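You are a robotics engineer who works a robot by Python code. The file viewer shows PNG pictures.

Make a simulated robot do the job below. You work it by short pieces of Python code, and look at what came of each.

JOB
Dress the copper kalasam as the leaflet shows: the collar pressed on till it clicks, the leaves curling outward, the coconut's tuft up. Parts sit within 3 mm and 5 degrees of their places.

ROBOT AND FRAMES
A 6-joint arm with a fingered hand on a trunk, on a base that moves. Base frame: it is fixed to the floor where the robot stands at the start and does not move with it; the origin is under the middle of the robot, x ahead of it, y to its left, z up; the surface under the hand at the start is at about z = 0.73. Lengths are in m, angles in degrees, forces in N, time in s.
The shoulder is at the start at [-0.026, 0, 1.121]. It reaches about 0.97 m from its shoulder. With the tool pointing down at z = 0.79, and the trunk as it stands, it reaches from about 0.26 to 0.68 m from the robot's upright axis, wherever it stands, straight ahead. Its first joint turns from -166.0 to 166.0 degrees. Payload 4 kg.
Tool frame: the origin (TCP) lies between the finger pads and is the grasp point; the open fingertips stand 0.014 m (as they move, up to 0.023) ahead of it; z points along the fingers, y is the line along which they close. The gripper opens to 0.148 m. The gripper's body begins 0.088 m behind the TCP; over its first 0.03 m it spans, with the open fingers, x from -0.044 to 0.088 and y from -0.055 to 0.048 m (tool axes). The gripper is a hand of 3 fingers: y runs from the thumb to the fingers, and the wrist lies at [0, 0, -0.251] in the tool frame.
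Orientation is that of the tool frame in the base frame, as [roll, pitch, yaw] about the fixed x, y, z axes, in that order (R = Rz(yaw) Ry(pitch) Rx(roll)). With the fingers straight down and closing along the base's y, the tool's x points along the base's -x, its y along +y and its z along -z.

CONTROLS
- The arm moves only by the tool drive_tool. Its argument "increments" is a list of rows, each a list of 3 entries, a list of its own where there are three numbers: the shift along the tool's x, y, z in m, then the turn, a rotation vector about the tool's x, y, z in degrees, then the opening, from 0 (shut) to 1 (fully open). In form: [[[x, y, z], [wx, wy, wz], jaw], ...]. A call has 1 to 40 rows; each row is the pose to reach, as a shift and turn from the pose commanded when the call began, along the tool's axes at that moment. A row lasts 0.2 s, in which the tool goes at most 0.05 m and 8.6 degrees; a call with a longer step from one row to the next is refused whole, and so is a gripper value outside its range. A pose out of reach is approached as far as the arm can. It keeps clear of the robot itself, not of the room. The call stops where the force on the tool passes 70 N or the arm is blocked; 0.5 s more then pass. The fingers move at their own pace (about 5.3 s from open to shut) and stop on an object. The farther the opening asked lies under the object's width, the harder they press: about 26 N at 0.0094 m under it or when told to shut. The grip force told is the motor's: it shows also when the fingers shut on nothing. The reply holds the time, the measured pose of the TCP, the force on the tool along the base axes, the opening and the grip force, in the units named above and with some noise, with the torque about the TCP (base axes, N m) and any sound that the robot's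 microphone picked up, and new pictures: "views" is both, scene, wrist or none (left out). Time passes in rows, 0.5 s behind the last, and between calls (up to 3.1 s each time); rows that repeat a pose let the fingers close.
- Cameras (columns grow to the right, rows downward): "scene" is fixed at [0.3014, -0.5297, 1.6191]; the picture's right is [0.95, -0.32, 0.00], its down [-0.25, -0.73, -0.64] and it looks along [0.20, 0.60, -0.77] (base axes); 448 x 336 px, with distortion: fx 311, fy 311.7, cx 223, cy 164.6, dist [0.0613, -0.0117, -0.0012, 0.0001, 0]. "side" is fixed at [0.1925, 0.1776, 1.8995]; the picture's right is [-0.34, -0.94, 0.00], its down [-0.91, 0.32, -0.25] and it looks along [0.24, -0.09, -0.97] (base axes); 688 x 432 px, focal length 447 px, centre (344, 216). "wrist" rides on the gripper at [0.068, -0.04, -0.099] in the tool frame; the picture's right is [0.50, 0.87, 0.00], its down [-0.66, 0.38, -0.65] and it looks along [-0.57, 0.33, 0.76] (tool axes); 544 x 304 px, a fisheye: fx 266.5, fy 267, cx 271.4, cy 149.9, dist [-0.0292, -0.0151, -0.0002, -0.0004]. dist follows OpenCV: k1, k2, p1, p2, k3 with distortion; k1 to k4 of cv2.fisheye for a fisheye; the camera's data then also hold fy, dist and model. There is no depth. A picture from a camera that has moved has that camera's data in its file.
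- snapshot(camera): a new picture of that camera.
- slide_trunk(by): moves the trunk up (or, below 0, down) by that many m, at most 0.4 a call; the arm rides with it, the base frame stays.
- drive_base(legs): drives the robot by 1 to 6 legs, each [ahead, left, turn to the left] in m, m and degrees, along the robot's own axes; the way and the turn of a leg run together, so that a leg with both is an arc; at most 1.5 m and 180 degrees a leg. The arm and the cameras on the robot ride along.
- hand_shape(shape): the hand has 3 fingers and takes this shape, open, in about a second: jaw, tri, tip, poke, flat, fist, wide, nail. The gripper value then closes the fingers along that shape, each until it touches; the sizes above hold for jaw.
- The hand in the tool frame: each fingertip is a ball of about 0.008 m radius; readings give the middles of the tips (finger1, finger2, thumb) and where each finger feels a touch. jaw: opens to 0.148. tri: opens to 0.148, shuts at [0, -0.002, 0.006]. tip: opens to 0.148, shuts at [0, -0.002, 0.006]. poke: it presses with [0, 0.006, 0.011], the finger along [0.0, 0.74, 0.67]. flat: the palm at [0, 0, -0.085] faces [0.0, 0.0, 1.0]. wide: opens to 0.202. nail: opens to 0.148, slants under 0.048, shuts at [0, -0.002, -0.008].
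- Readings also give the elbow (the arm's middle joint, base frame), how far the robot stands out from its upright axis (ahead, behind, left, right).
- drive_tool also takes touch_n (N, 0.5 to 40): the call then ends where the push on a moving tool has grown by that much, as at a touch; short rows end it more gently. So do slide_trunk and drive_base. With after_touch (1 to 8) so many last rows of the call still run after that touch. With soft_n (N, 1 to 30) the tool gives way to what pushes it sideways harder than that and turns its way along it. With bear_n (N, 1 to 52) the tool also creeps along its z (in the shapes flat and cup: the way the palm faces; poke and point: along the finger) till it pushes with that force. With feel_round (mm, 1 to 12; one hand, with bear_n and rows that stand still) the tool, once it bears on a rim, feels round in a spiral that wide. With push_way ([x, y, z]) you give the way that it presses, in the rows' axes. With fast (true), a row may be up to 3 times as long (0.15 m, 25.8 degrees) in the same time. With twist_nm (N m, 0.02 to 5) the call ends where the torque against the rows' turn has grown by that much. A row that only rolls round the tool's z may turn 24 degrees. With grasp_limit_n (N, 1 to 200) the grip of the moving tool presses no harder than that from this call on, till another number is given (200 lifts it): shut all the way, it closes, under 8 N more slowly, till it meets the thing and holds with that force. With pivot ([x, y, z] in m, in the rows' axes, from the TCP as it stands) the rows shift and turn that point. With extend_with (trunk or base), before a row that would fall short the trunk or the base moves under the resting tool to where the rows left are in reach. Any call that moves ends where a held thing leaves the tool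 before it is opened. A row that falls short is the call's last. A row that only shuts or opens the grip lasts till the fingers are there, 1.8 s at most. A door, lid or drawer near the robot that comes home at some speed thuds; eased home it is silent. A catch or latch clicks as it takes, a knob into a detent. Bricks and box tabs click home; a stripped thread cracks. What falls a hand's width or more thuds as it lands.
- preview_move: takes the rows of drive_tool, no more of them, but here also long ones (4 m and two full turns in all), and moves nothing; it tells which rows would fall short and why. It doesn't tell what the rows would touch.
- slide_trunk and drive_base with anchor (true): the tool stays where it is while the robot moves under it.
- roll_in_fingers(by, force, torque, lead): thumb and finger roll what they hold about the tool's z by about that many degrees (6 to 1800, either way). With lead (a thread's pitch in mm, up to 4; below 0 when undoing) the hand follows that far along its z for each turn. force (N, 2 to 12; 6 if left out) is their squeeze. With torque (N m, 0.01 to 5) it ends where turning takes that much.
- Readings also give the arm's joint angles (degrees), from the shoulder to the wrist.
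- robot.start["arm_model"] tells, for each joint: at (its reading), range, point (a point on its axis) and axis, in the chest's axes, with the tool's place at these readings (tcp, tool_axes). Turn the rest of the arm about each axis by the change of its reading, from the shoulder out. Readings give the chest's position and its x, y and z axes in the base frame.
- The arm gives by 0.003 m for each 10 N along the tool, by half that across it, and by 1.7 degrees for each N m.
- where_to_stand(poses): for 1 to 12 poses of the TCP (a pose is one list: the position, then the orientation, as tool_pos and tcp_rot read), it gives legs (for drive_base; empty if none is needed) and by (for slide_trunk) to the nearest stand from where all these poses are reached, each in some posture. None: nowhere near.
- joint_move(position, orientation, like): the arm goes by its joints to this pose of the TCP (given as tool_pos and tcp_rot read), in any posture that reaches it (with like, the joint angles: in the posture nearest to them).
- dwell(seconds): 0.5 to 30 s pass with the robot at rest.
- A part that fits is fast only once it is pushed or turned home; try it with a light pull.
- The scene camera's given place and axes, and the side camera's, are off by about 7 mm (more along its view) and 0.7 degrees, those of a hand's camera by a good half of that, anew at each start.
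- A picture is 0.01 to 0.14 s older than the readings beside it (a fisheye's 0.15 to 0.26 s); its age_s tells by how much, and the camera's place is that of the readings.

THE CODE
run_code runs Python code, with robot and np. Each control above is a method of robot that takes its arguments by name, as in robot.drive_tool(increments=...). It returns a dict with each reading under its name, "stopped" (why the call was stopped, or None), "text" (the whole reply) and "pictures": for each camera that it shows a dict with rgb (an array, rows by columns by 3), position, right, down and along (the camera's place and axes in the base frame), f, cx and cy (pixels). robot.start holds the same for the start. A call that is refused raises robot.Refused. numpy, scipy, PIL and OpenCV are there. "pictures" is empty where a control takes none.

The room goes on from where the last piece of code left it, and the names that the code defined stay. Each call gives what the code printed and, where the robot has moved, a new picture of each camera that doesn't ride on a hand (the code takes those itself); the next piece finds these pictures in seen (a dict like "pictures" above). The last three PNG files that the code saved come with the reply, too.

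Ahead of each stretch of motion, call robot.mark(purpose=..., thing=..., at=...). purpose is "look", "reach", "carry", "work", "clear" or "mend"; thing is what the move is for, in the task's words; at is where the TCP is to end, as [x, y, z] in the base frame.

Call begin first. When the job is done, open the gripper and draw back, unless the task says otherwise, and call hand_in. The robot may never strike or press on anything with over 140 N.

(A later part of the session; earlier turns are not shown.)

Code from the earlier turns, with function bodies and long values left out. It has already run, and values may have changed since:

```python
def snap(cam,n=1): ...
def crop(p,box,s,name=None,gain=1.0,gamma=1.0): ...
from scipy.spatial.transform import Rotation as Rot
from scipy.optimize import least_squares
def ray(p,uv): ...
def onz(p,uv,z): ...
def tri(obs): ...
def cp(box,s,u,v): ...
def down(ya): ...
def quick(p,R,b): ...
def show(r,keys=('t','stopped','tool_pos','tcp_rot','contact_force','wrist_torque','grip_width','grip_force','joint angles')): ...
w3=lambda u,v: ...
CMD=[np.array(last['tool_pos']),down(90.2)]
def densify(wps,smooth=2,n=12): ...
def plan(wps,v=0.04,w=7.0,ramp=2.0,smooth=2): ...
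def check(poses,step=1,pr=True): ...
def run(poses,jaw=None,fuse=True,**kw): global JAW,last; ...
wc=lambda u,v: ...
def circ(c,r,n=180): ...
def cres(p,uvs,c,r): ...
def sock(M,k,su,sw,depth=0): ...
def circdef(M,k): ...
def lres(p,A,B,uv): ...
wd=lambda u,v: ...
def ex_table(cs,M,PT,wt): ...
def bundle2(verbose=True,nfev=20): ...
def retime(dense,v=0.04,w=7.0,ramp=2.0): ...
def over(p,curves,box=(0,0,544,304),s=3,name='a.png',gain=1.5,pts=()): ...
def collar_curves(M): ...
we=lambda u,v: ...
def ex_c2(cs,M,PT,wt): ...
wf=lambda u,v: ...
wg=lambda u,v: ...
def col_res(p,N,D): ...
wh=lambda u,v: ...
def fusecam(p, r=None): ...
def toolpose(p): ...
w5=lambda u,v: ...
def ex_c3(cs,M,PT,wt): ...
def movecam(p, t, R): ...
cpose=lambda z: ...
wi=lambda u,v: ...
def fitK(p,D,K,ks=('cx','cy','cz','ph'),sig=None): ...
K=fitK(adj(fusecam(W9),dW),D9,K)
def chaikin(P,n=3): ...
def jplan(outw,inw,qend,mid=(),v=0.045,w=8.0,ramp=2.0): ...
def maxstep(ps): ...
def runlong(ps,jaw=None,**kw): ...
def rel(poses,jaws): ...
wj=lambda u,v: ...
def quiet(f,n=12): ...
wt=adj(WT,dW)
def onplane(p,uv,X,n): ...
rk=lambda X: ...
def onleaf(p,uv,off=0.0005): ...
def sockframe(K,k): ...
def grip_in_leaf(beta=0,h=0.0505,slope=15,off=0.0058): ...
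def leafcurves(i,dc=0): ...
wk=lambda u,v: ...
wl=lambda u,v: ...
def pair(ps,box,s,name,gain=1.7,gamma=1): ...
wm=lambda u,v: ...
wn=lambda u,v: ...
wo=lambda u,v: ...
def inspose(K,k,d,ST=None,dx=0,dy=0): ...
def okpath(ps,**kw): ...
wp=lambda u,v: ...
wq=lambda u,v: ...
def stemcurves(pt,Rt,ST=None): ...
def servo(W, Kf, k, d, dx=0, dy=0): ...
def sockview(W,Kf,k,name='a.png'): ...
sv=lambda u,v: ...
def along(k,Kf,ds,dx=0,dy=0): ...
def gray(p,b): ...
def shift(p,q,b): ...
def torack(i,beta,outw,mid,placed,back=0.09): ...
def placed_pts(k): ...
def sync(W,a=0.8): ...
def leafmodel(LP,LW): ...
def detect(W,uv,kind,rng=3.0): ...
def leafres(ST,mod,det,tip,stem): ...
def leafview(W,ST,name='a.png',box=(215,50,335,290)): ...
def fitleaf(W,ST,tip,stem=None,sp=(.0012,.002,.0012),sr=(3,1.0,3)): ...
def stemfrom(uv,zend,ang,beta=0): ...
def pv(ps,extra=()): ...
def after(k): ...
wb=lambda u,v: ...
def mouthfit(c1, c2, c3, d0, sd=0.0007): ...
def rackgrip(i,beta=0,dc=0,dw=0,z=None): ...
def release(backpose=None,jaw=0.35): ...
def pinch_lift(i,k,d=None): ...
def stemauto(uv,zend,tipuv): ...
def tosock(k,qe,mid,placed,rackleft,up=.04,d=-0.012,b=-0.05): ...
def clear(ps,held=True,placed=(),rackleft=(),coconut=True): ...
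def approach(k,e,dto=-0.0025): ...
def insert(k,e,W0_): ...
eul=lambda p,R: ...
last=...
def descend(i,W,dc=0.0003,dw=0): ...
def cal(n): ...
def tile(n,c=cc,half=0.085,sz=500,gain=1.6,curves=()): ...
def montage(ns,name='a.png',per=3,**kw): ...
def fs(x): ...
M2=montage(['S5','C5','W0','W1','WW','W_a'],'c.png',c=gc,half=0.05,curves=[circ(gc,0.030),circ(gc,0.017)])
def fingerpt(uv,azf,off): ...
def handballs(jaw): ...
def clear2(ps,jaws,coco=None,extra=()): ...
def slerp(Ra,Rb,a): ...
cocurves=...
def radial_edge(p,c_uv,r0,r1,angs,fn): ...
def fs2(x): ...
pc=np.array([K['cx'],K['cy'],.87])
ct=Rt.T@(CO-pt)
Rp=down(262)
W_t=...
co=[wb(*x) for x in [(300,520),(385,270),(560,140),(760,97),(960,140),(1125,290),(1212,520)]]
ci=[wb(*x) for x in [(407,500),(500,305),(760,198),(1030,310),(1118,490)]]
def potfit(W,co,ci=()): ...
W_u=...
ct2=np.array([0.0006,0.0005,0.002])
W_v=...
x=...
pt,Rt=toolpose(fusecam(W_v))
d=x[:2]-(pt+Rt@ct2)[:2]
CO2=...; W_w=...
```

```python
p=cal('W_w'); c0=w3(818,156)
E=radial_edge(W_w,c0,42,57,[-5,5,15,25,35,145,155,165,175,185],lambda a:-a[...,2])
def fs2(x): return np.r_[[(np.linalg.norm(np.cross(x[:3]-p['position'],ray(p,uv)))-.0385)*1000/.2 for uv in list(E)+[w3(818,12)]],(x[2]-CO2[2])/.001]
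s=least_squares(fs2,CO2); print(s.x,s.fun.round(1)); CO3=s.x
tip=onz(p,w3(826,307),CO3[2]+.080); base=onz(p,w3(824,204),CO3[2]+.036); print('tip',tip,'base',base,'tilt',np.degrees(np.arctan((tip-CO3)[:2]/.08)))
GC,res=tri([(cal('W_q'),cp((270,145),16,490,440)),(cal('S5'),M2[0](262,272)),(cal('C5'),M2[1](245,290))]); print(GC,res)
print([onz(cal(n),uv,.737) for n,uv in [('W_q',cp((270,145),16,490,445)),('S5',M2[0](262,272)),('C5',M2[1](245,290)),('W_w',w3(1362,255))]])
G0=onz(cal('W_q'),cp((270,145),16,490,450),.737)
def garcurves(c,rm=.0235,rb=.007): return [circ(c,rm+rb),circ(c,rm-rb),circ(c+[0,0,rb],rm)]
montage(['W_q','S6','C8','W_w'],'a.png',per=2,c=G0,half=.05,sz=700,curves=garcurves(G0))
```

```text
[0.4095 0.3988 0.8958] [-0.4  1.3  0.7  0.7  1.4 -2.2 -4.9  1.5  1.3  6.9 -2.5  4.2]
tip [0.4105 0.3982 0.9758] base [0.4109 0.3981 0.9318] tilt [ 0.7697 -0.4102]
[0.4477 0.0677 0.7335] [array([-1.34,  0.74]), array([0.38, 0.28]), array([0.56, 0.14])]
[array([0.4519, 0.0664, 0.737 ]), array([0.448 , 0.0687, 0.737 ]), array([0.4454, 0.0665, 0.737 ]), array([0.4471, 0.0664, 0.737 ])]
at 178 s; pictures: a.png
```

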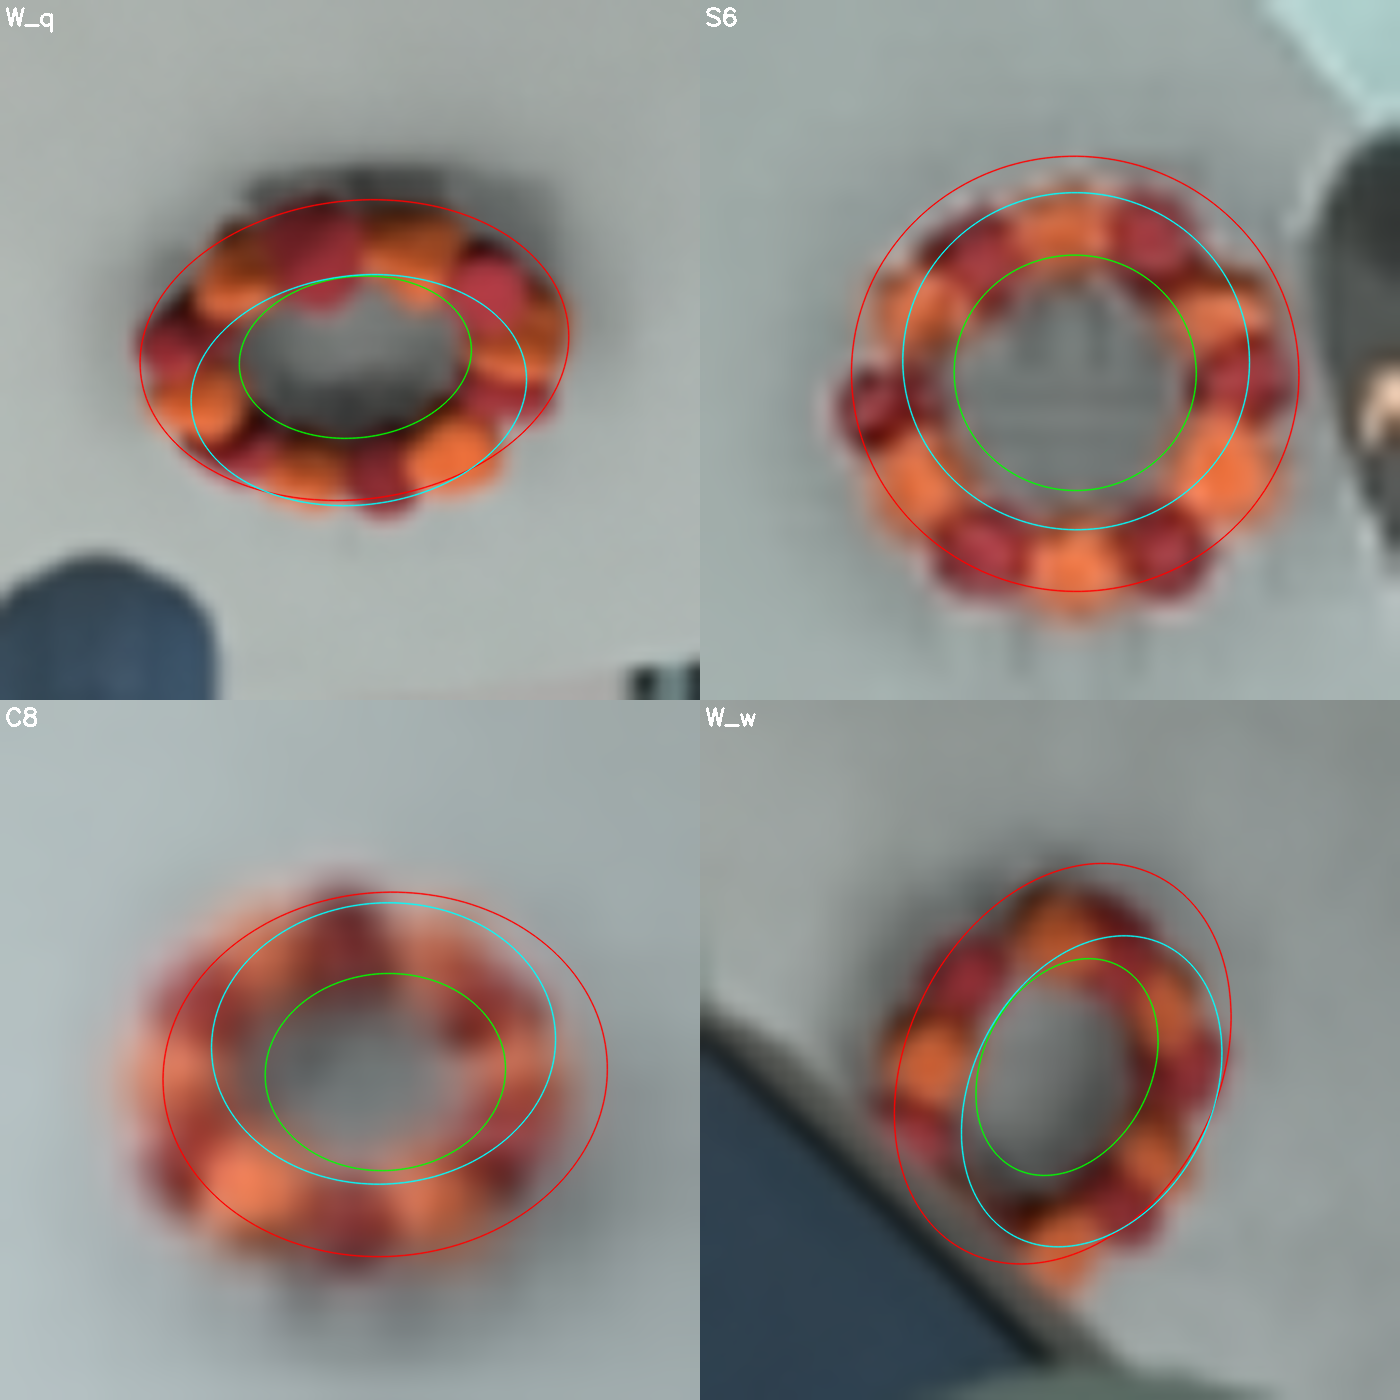

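```python
G0=np.array([.4485,.0668,.737]); Rq=down(236)
ps=plan([(CMD[0]+[0.002,-0.02,.025],CMD[1]),(np.array([.425,.25,1.01]),slerp(CMD[1],Rq,.4)),(np.array([*G0[:2],.88]),Rq),(np.array([*G0[:2],.778]),Rq)],v=0.038,w=6,ramp=2.5); ps.append(ps[-1])
jw=[.61]*len(ps)
Q=check(ps); ms=maxstep(ps); print(ms,[p.round(3).tolist() for p,R in ps]); cl=clear2(ps,jw,CO3)
if pv(ps,[(np.array([*G0[:2],.745]),Rq)]) and min(cl.values())>0.012:
    robot.mark(purpose='reach',thing='garland',at=[.4485,.0668,.746])
    run(ps,jw); W_x=snap('wrist',12); W_x['r']=last; sync(W_x)
    p=cal('W_x'); over(p,garcurves(G0),(0,0,544,304),3,'a.png',1.4)
    crop(W_x,(200,20,345,150),9,'b.png',1.5)
    S7=snap('side',16); C9=snap('scene',16); montage(['S7','C9'],'c.png',per=2,c=pc+[0,0,.03],half=0.1,sz=750,curves=lambda p:cocurves(p,CO3)[:3])
```

```text
rows 18 max err 0.0 min margin 28.0 max dq [3. 4. 0. 5. 0. 4. 1.] end [ -9.  44.   0. 103.  -3.  26. 135.] min|q6| 26.0
(np.float64(0.035426955937174084), np.float64(2.7917793864161013)) [[0.406, 0.397, 1.002], [0.408, 0.381, 1.018], [0.412, 0.347, 1.02], [0.417, 0.312, 1.017], [0.421, 0.278, 1.009], [0.426, 0.245, 0.997], [0.43, 0.213, 0.981], [0.434, 0.184, 0.963], [0.437, 0.155, 0.942], [0.441, 0.126, 0.922], [0.444, 0.099, 0.9], [0.447, 0.078, 0.872], [0.448, 0.068, 0.838], [0.448, 0.067, 0.806], [0.448, 0.067, 0.786], [0.448, 0.067, 0.778], [0.448, 0.067, 0.778], [0.448, 0.067, 0.778]]
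{'leaflet': 0.231, 'coco': 0.029, 'collar': 0.12, 'leaf0': 0.106, 'leaf1': 0.085, 'leaf2': 0.093, 'leaf3': 0.077, 'leaf4': 0.063}
every row is in reach
t 181.9 stop None pos [0.4525 0.0638 0.7767] err mm [ 4.  -3.  -1.3] deg [ 0.14 -0.33  0.3 ] F [-0.2, -0.1, -0.3] T [0.0, 0.0, -0.02] w 0.0905 gf 0.1
    fingertips: [[0.0471, 0.0266, 0.0067], [-0.0459, 0.0257, 0.0056], [-0.0003, -0.053, 0.0052]]
    joint angles: [-8.5, 44.1, 0.0, 102.4, -2.3, 25.5, 134.3]
    joints allow a turn about the tool's z of: [30.0, -300.0]
at 182 s; pictures: scene, side, a.png, b.png, c.png
```

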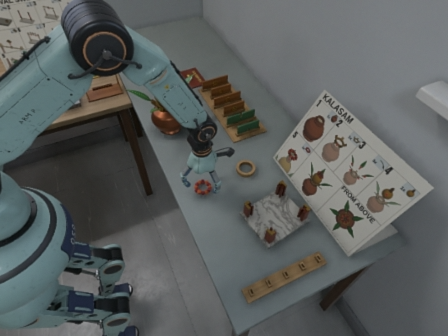

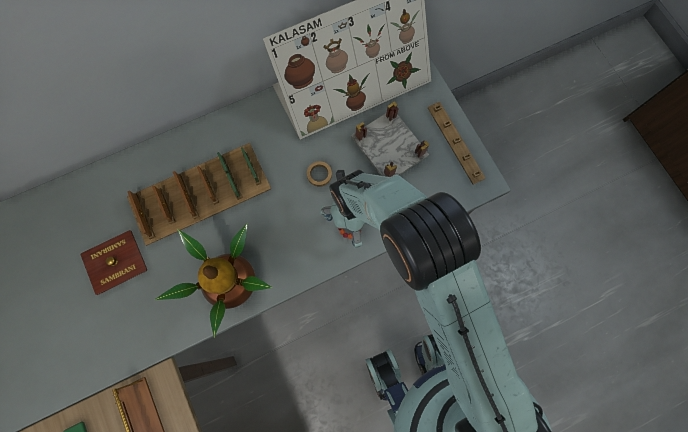

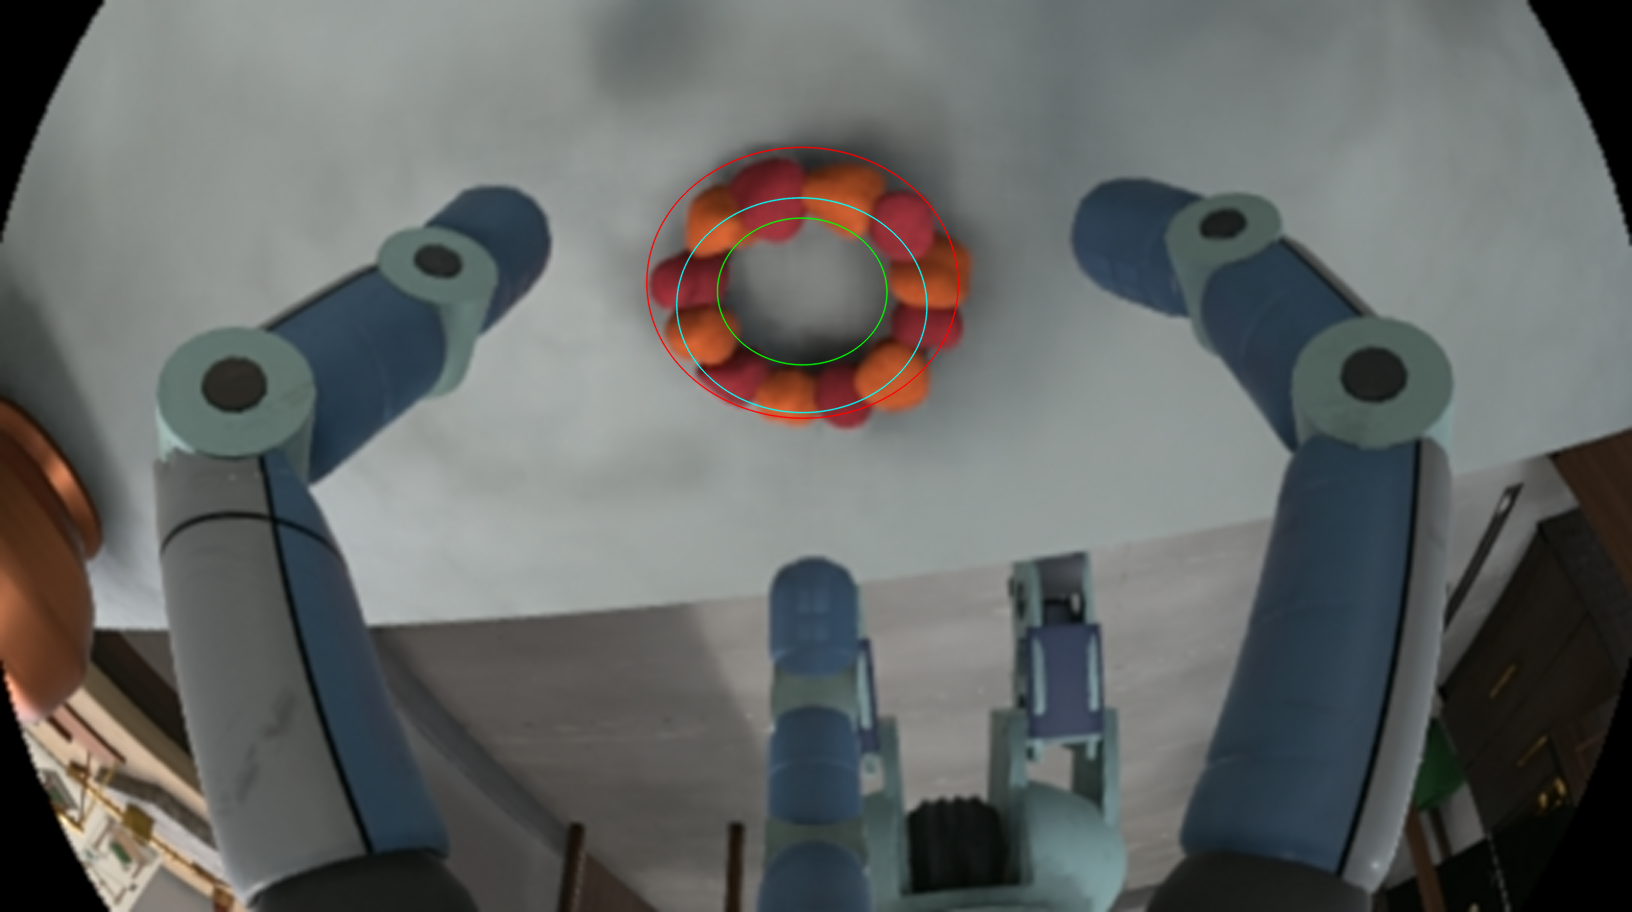

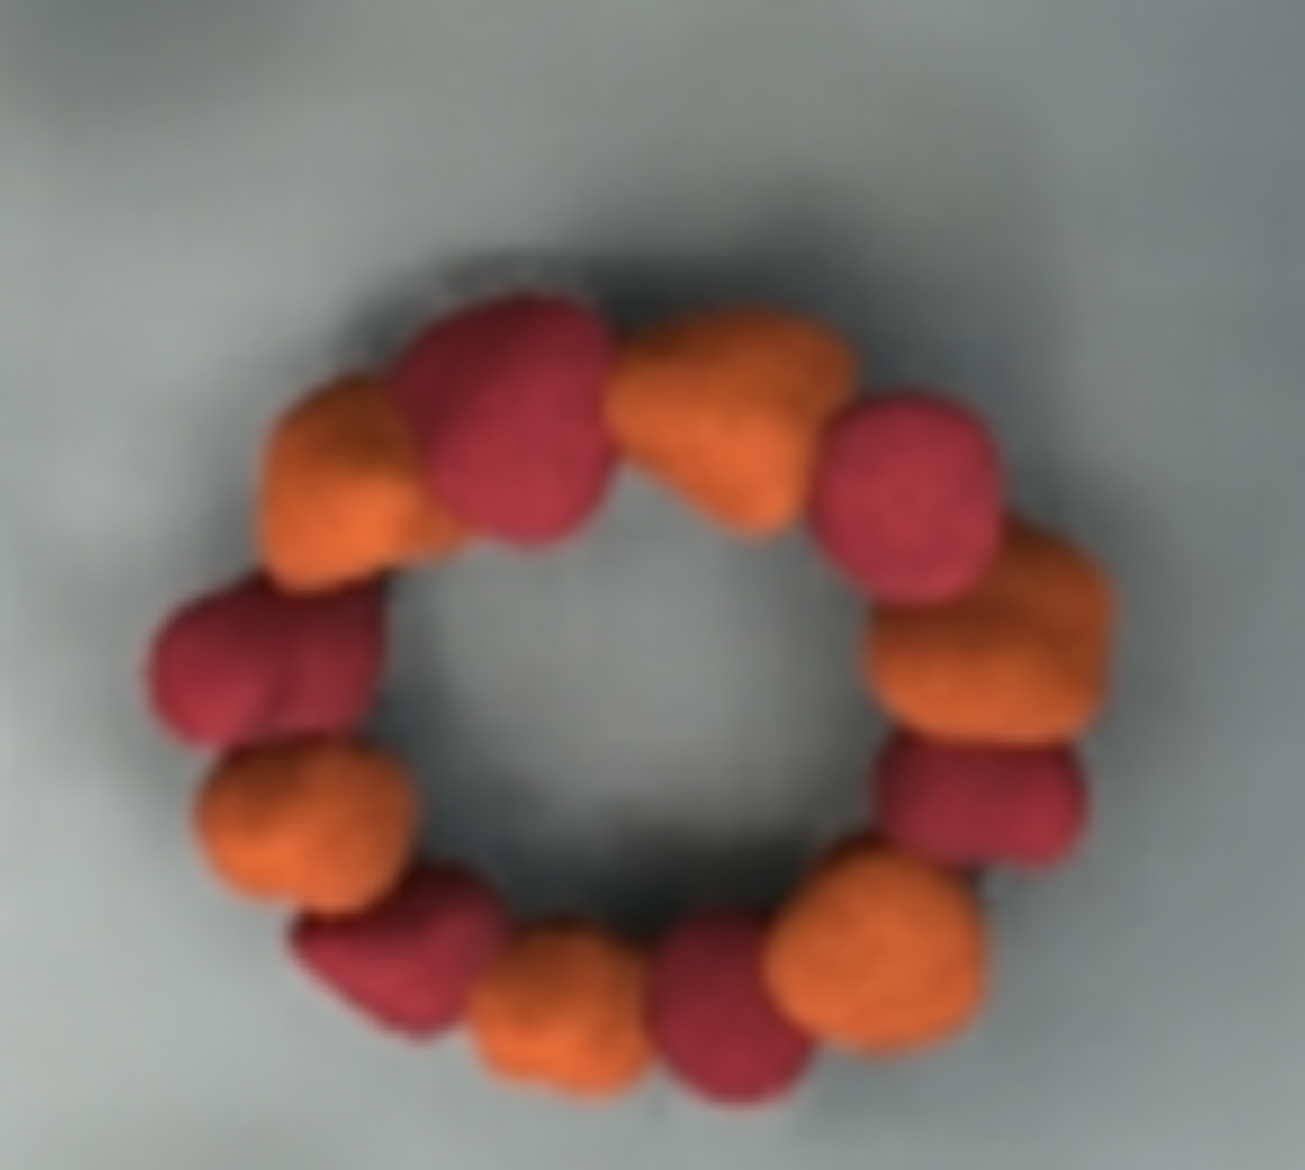

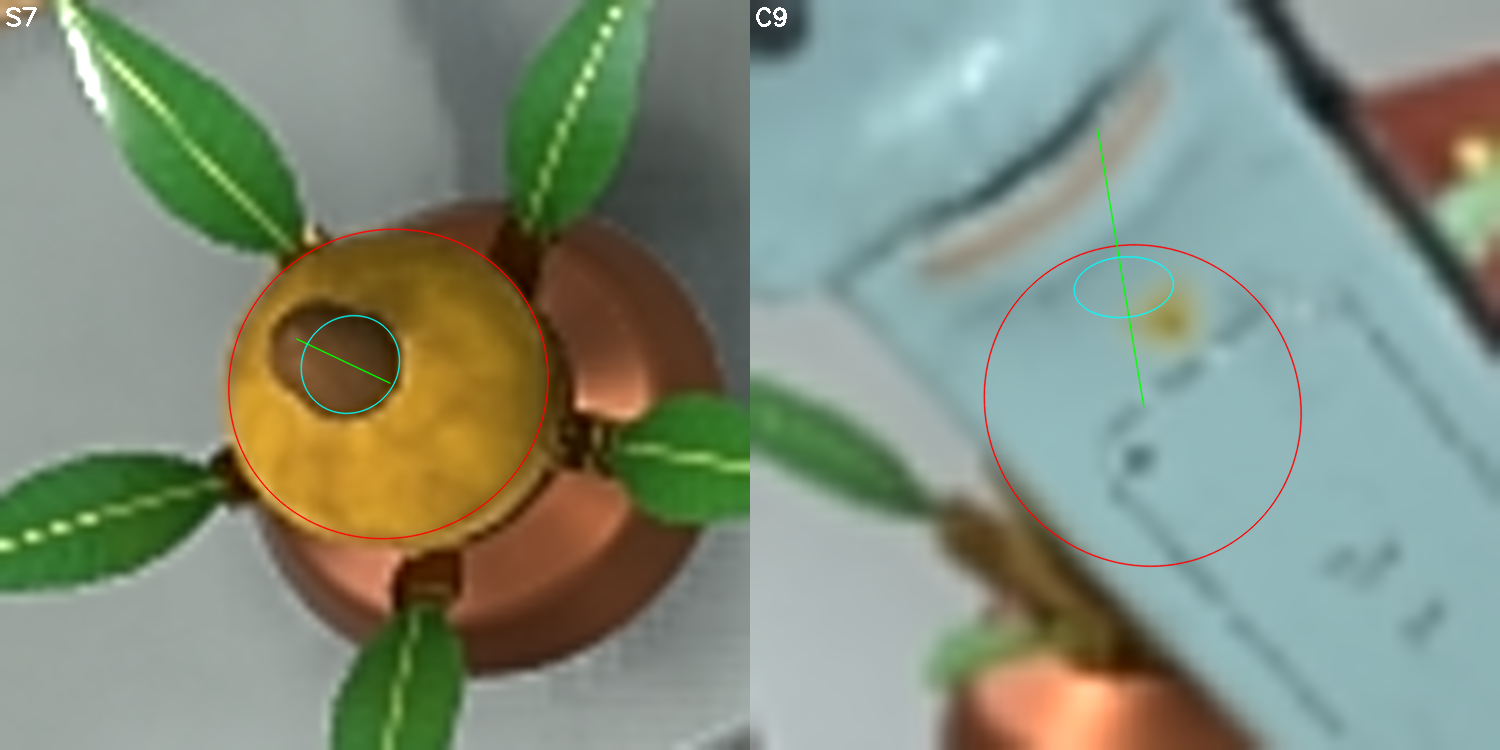

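```python
B=[(512,420),(735,412),(905,498),(990,635),(980,790),(877,945),(735,1005),(565,1008),(400,945),(308,822),(268,660),(355,485)]
p=cal('W_x'); BX=np.array([onz(p,cp((200,20),9,*b),.7373) for b in B]); G1=BX.mean(0); rr=np.linalg.norm(BX-G1,axis=1); aa=np.degrees(np.arctan2(*(BX-G1)[:,1::-1].T))
print(G1,rr.mean(),rr.round(4),(aa%30).round(0))
pt,Rt=toolpose(fusecam(W_x)); print(pt,CMD[0])
T=CMD[0][:2]+G1[:2]-pt[:2]; dz=CMD[0][2]-pt[2]
ps=[(np.array([*(CMD[0][:2]*(1-a)+a*T),z+dz]),slerp(CMD[1],Rq,a)) for a,z in [(.3,.774),(.7,.767),(1,.759),(1,.7525),(1,.749),(1,.7475),(1,.747),(1,.747)]]
run(ps,list(np.linspace(.61,.52,len(ps))),fuse=False); W_y=snap('wrist',12); W_y['r']=last
p=cal('W_y'); over(p,garcurves(G1),(0,0,544,304),3,'a.png',1.4,pts=BX); print(toolpose(fusecam(W_y))[0])
```

```text
[0.4468 0.065  0.7373] 0.023639287820938742 [0.0231 0.0232 0.0236 0.0237 0.0233 0.024  0.0235 0.0233 0.0238 0.0231 0.0243 0.0247] [15. 11. 11. 14. 15. 10. 13. 14. 13. 14. 13. 10.]
[0.4519 0.0646 0.777 ] [0.4515 0.0648 0.7771]
t 184.2 stop None pos [0.4477 0.066  0.7475] err mm [1.3 0.8 0.4] deg [-0.19 -0.11 -0.1 ] F [0.1, -0.7, -0.6] T [0.0, 0.01, 0.01] w 0.0763 gf 0.1
    fingertips: [[0.0407, 0.0235, 0.0062], [-0.0394, 0.0229, 0.0055], [-0.0002, -0.047, 0.0061]]
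    joint angles: [-8.9, 47.7, 0.0, 101.8, -3.9, 22.9, 136.6]
    joints allow a turn about the tool's z of: [30.0, -310.0]
[0.4478 0.0663 0.7481]
at 184 s; pictures: scene, side, a.png
```

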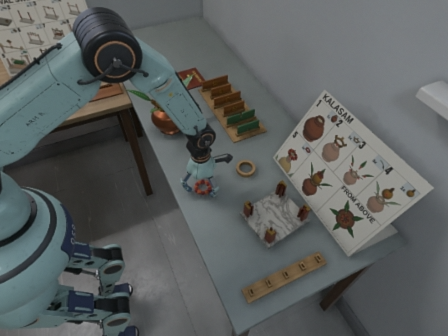

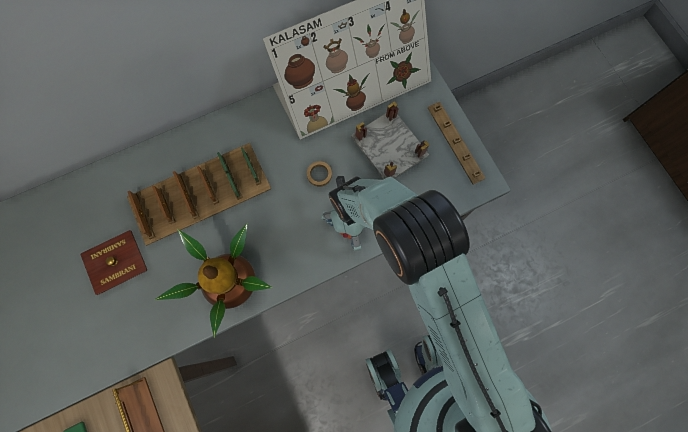

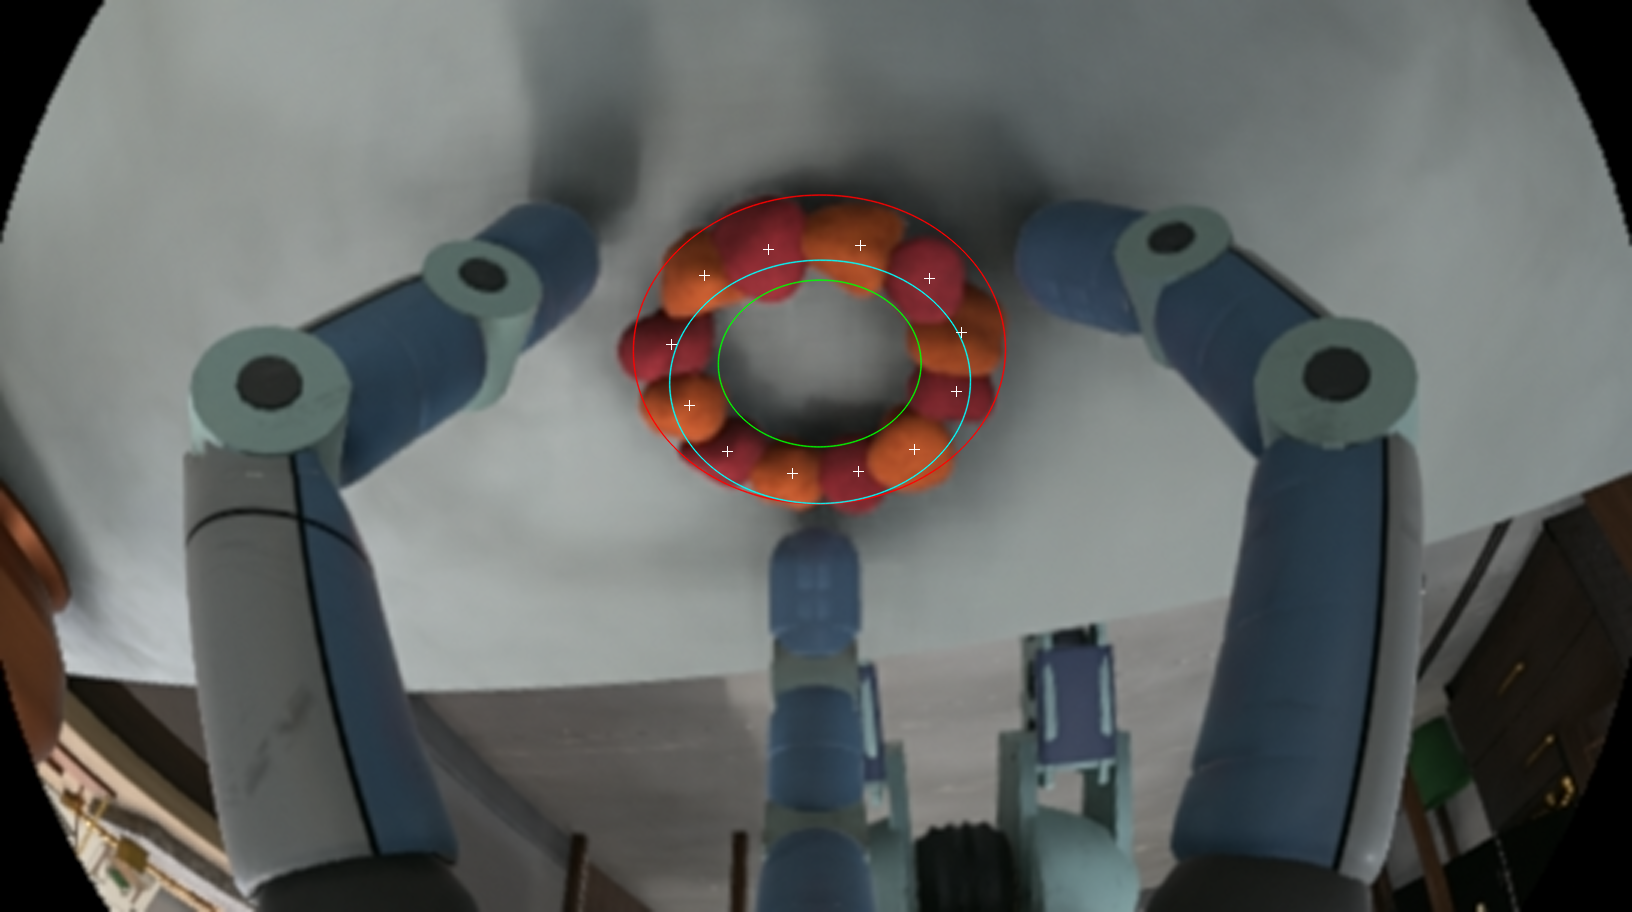

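```python
pt,Rt=toolpose(fusecam(W_y))
B2=[(763,248),(855,247),(926,279),(955,335),(950,396),(910,453),(852,477),(785,478),(718,456),(682,409),(665,347),(700,276)]
p=cal('W_y'); BX2=np.array([onz(p,w3(*b),.7373) for b in B2]); G2=BX2.mean(0); print(G2,np.linalg.norm(BX2-G2,axis=1).mean(),Rt.T@(G2-pt))
d=(G2-pt)*[1,1,0]*.8
ps=[(CMD[0]+d+[0,0,-z],CMD[1].copy()) for z in [.0006,.0012,.0018,.0024,.003,.0036,.0042]]
run(ps,touch_n=1.8,fuse=False)
if last['stopped']:
    g=(CMD[0]+[0,0,.0003],CMD[1].copy()); run([g,g,g,g],[.50,0,0,0],grasp_limit_n=8,fuse=False)
W_z=snap('wrist',12); W_z['r']=last
p=cal('W_z'); over(p,garcurves(G2),(0,0,544,304),3,'a.png',1.5); print(toolpose(fusecam(W_z))[0])
```

```text
[0.4462 0.066  0.7373] 0.024086059470004292 [-0.0012  0.0012  0.0108]
t 186.2 stop stopped in row 7: the force on the tool changed by as much as was asked; the commanded pose now lies on the row's line, as far along as the tool got pos [0.4453 0.0677 0.7449] err mm [0.2 2.8 2. ] deg [-0.19 -0.11 -0.1 ] F [0.5, 0.2, -0.7] T [-0.03, -0.01, -0.02] w 0.0769 gf 0.0
    fingertips: [[0.0407, 0.0235, 0.0062], [-0.0403, 0.0236, 0.006], [-0.0002, -0.047, 0.0061]]
    joint angles: [-9.0, 47.9, 0.0, 102.0, -4.0, 22.4, 136.8]
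    joints allow a turn about the tool's z of: [30.0, -310.0]
    stopped in row 7: the force on the tool changed by as much as was asked; the commanded pose now lies on the row's line, as far along as the tool got
t 187.4 stop None pos [0.4454 0.0678 0.7453] err mm [0.1 0.1 0.1] deg [0. 0. 0.] F [0.1, 0.3, 0.6] T [0.01, 0.02, -0.02] w 0.0599 gf 7.9
    mean force: [0.19, -0.03, 0.94]
    fingertips: [[0.0316, 0.0178, 0.0051], [-0.031, 0.0179, 0.005], [-0.0003, -0.0363, 0.0046]]
    touch: [[0.0261, 0.0155, 0.0065], [-0.0263, 0.0158, 0.0056], [-0.0002, -0.0318, 0.0064]]
    joint angles: [-9.0, 47.9, 0.0, 102.1, -4.0, 22.3, 136.8]
    joints allow a turn about the tool's z of: [30.0, -310.0]
[0.4454 0.0674 0.7456]
at 187 s; pictures: scene, side, a.png
```

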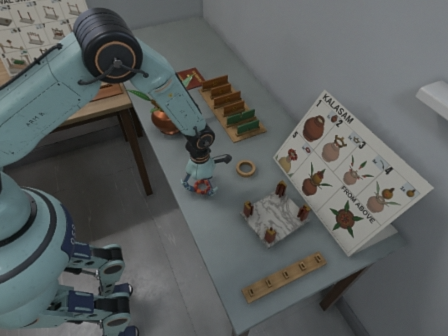

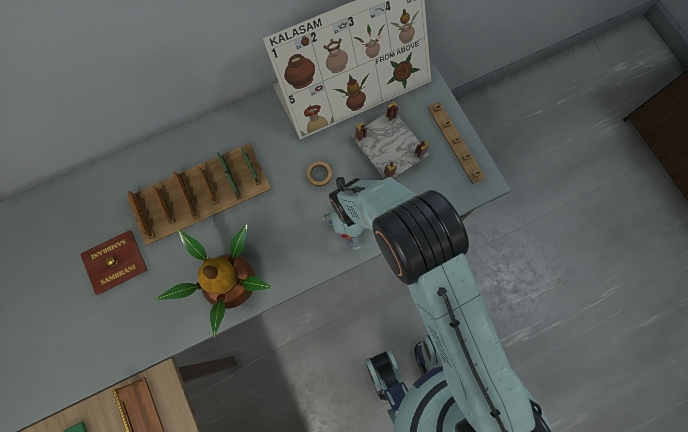

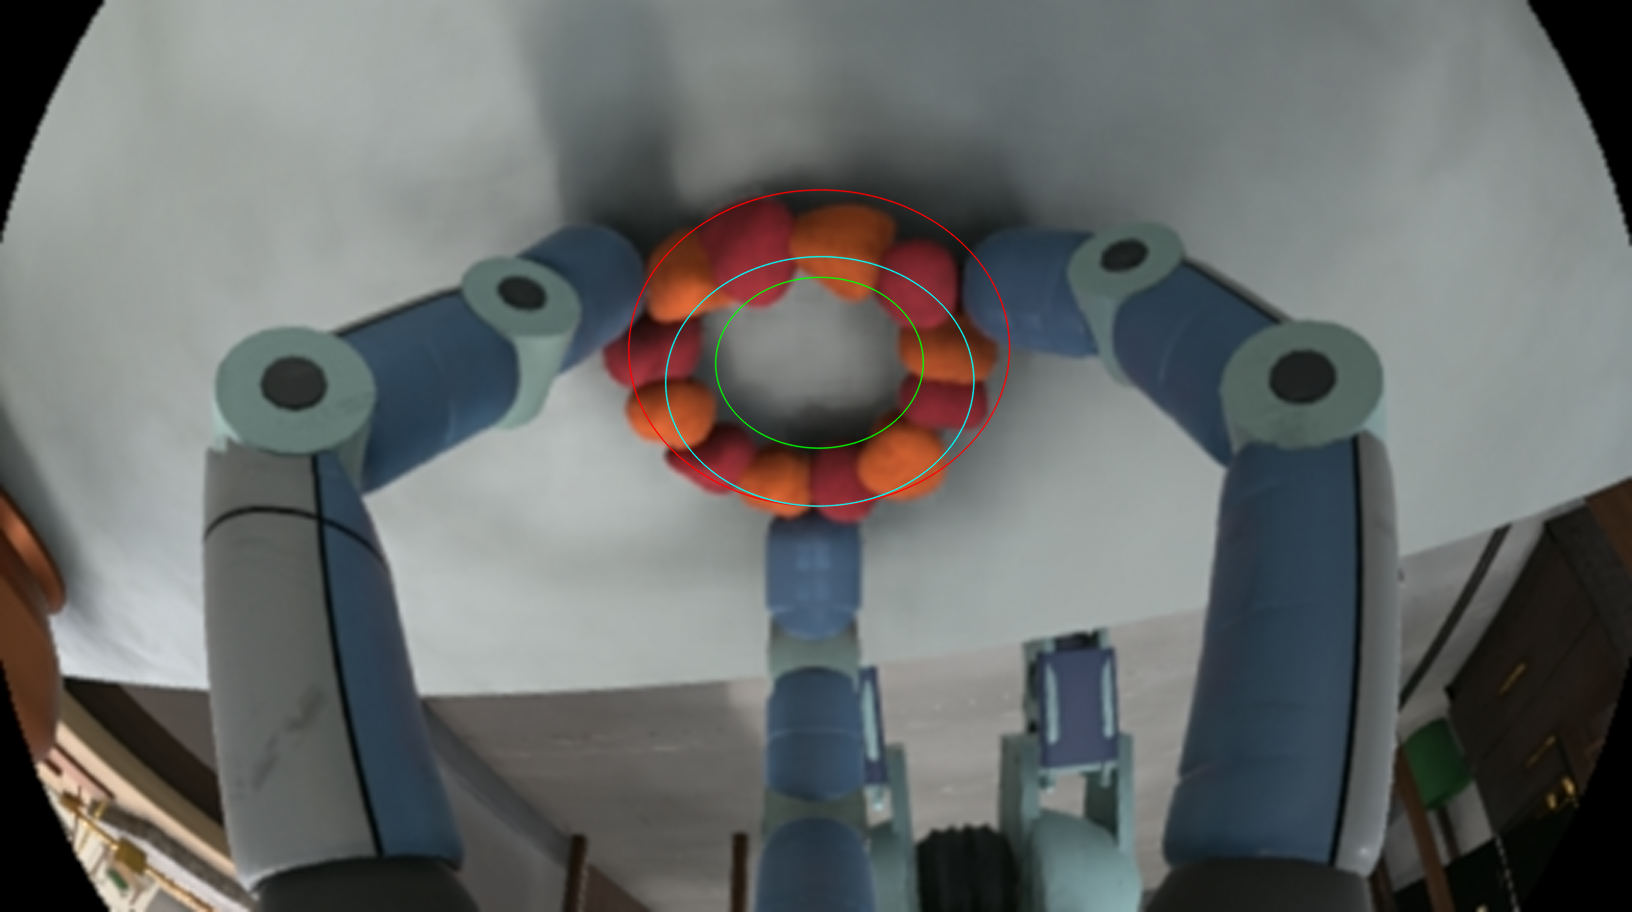

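```python
sync(W_z,.5)
TC=np.array([.4092,.399]); Rp=down(266)
ps=plan([(CMD[0]+[0,0,.07],CMD[1]),(np.array([.44,.11,.93]),slerp(CMD[1],Rp,.2)),(np.array([.425,.26,1.045]),slerp(CMD[1],Rp,.6)),(np.array([*TC,1.05]),Rp),(np.array([*TC,1.002]),Rp)],v=0.035,w=6,ramp=3.5); ps.append(ps[-1])
Q=check(ps); ms=maxstep(ps); print(ms,[p.round(3).tolist() for p,R in ps]); cl=clear2(ps,[.4]*len(ps),CO3,[([0,0,.008],.008),([.024,0,.008],.008),([0,-.024,.008],.008)])
if pv(ps) and min(cl.values())>0.006:
    robot.mark(purpose='carry',thing='garland',at=[.409,.399,0.941])
    run(ps); X_a=snap('wrist',12); X_a['r']=last; sync(X_a); W_A=X_a
    p=cal('W_A'); over(p,cocurves(p,CO3)[:3],(0,0,544,304),3,'a.png',1.4)
    pair([W_z,W_A],(190,0,350,190),5,'b.png',1.5)
```

```text
rows 22 max err 0.0 min margin 31.9 max dq [3. 4. 0. 5. 0. 4. 1.] end [-43.  38.   0.  72.  -6.  65. 140.] min|q6| 22.0
(np.float64(0.03402802026020435), np.float64(2.8833833733655068)) [[0.445, 0.068, 0.747], [0.445, 0.068, 0.761], [0.445, 0.068, 0.788], [0.445, 0.072, 0.822], [0.444, 0.082, 0.854], [0.442, 0.095, 0.886], [0.44, 0.112, 0.915], [0.438, 0.133, 0.942], [0.435, 0.157, 0.966], [0.433, 0.184, 0.986], [0.43, 0.211, 1.007], [0.427, 0.241, 1.023], [0.423, 0.272, 1.036], [0.42, 0.305, 1.043], [0.416, 0.338, 1.048], [0.412, 0.371, 1.049], [0.41, 0.396, 1.038], [0.409, 0.399, 1.018], [0.409, 0.399, 1.006], [0.409, 0.399, 1.002], [0.409, 0.399, 1.002], [0.409, 0.399, 1.002]]
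{'leaflet': 0.218, 'coco': 0.008, 'collar': 0.12, 'leaf0': 0.099, 'leaf1': 0.092, 'leaf2': 0.098, 'leaf3': 0.096, 'leaf4': 0.092}
every row is in reach
t 191.9 stop None pos [0.4088 0.3999 1.0012] err mm [-0.4  0.9 -0.8] deg [-0.29  0.12 -0.1 ] F [0.5, -0.6, 0.3] T [0.0, 0.02, 0.02] w 0.0594 gf 7.6
    fingertips: [[0.0316, 0.0178, 0.0051], [-0.03, 0.0193, 0.0053], [-0.0003, -0.0363, 0.0046]]
    touch: [[0.0257, 0.016, 0.0077], [-0.0245, 0.016, 0.0079], [0.0004, -0.0306, 0.0054]]
    joint angles: [-43.4, 37.6, 0.0, 72.2, -6.1, 64.8, 139.9]
    joints allow a turn about the tool's z of: [30.0, -310.0]
at 192 s; pictures: scene, side, a.png, b.png
```

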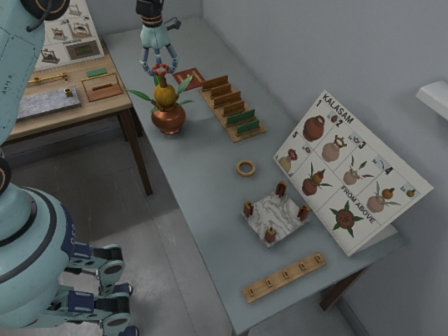

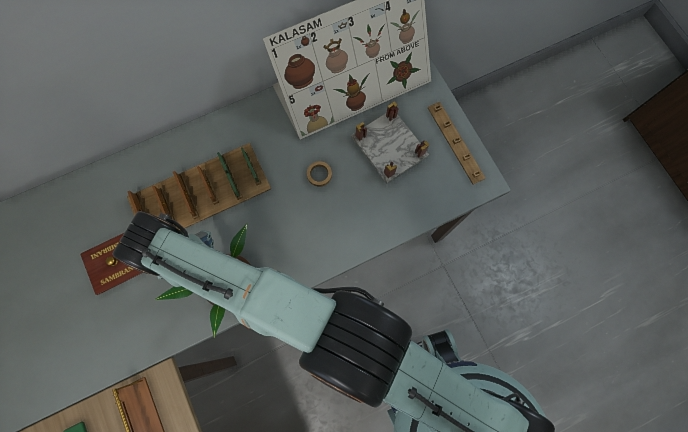

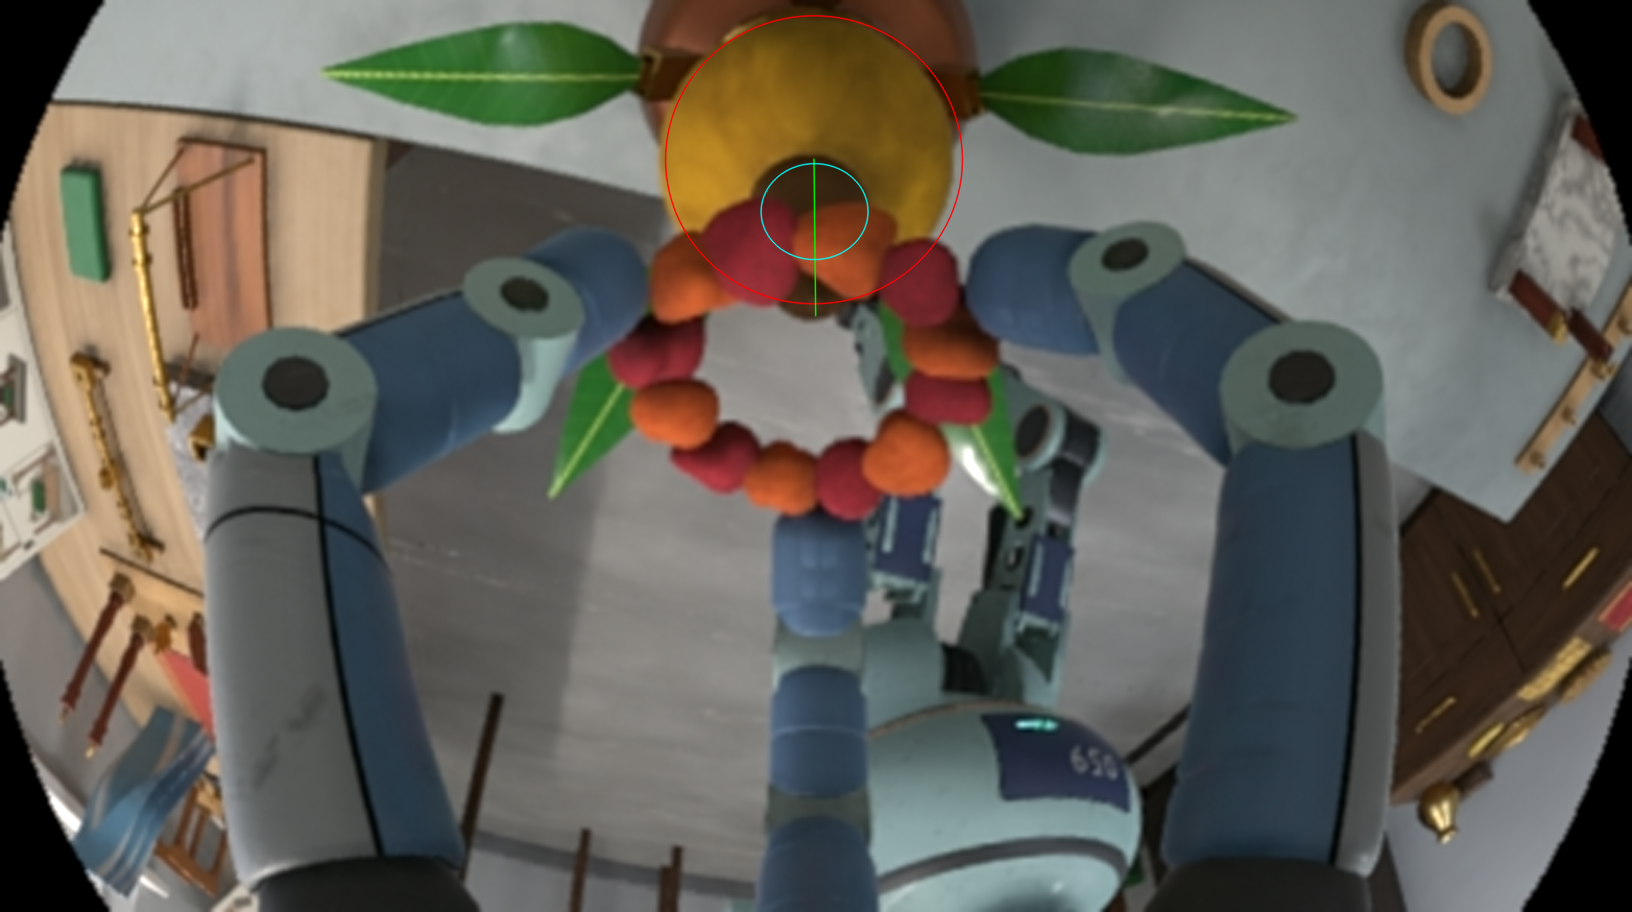

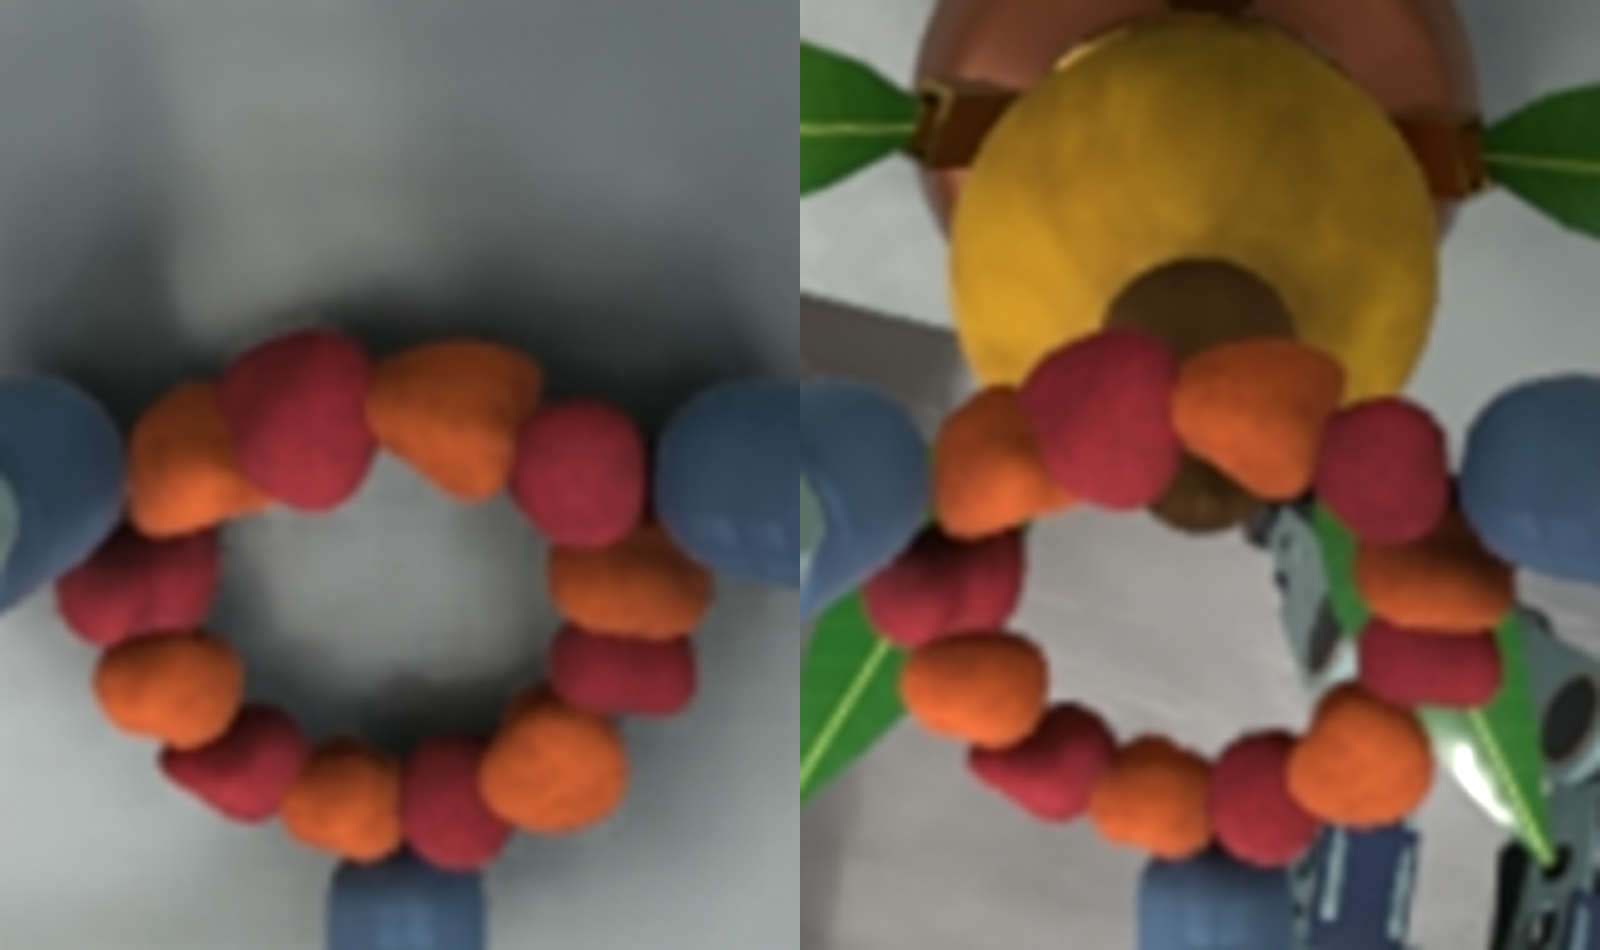

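```python
pb=lambda u,v:cp((190,0),5,u,v)
B3=[(303,420),(458,412),(583,470),(635,565),(630,660),(560,757),(470,797),(355,797),(245,760),(175,688),(148,578),(195,462)]
GT=np.array([onz(wt,pb(*b),.0083) for b in B3]); gt=GT.mean(0); print('garland in tool',gt,np.linalg.norm(GT-gt,axis=1).mean())
p=cal('W_A'); pt,Rt=toolpose(fusecam(W_A))
Es=[pb(*a) for a in [(152,270),(637,260),(200,125),(585,115),(400,22),(175,375),(612,375)]]
s=least_squares(lambda x:np.r_[[(np.linalg.norm(np.cross(x[:3]-p['position'],ray(p,uv)))-.0385)*1000/.2 for uv in Es],(x[2]-.891)/.001],CO3); CO4=s.x
tip=onz(p,pb(402,507),CO4[2]+.080); base=onz(p,pb(400,346),CO4[2]+.036); print(CO4,s.fun.round(1),tip,base,'garland',pt+Rt@gt)
d=((tip+base)/2-(pt+Rt@gt))[:2]; print(d)
if np.linalg.norm(d)<.004:
    dz=CMD[0][2]-pt[2]
    ps=[(np.array([*(CMD[0][:2]+a*d),z+dz]),slerp(CMD[1],Rp,a)) for a,z in [(.4,.999),(.8,.993),(1,.985),(1,.978),(1,.972),(1,.969),(1,.968),(1,.968)]]
    run(ps,fuse=False); W_B=snap('wrist',12); W_B['r']=last
    p=cal('W_B'); over(p,cocurves(p,CO4)[:3],(0,0,544,304),3,'a.png',1.4)
    crop(W_B,(190,0,350,190),7,'b.png',1.7)
```

```text
garland in tool [-0.0003 -0.0004  0.0083] 0.02365515829217021
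[0.409  0.4006 0.8954] [-0.8 -1.2 -2.1 -0.3  3.5  3.3  2.   4.4] [0.4105 0.4001 0.9754] [0.41   0.4001 0.9314] garland [0.4086 0.3998 0.994 ]
[0.0016 0.0003]
t 193.6 stop None pos [0.4094 0.3977 0.9668] err mm [-1.2 -2.  -1.1] deg [ 0.29 -0.12  0.5 ] F [0.6, 1.1, 0.0] T [-0.02, 0.0, 0.02] w 0.0594 gf 7.8
    fingertips: [[0.0294, 0.0177, 0.0049], [-0.0303, 0.0181, 0.0048], [-0.0003, -0.0363, 0.0046]]
    touch: [[0.0256, 0.0156, 0.0075], [-0.026, 0.0148, 0.0077], [0.0006, -0.0311, 0.0062]]
    joint angles: [-42.9, 39.6, 0.0, 74.5, -6.0, 60.0, 139.2]
    joints allow a turn about the tool's z of: [30.0, -310.0]
at 194 s; pictures: scene, side, a.png, b.png
```

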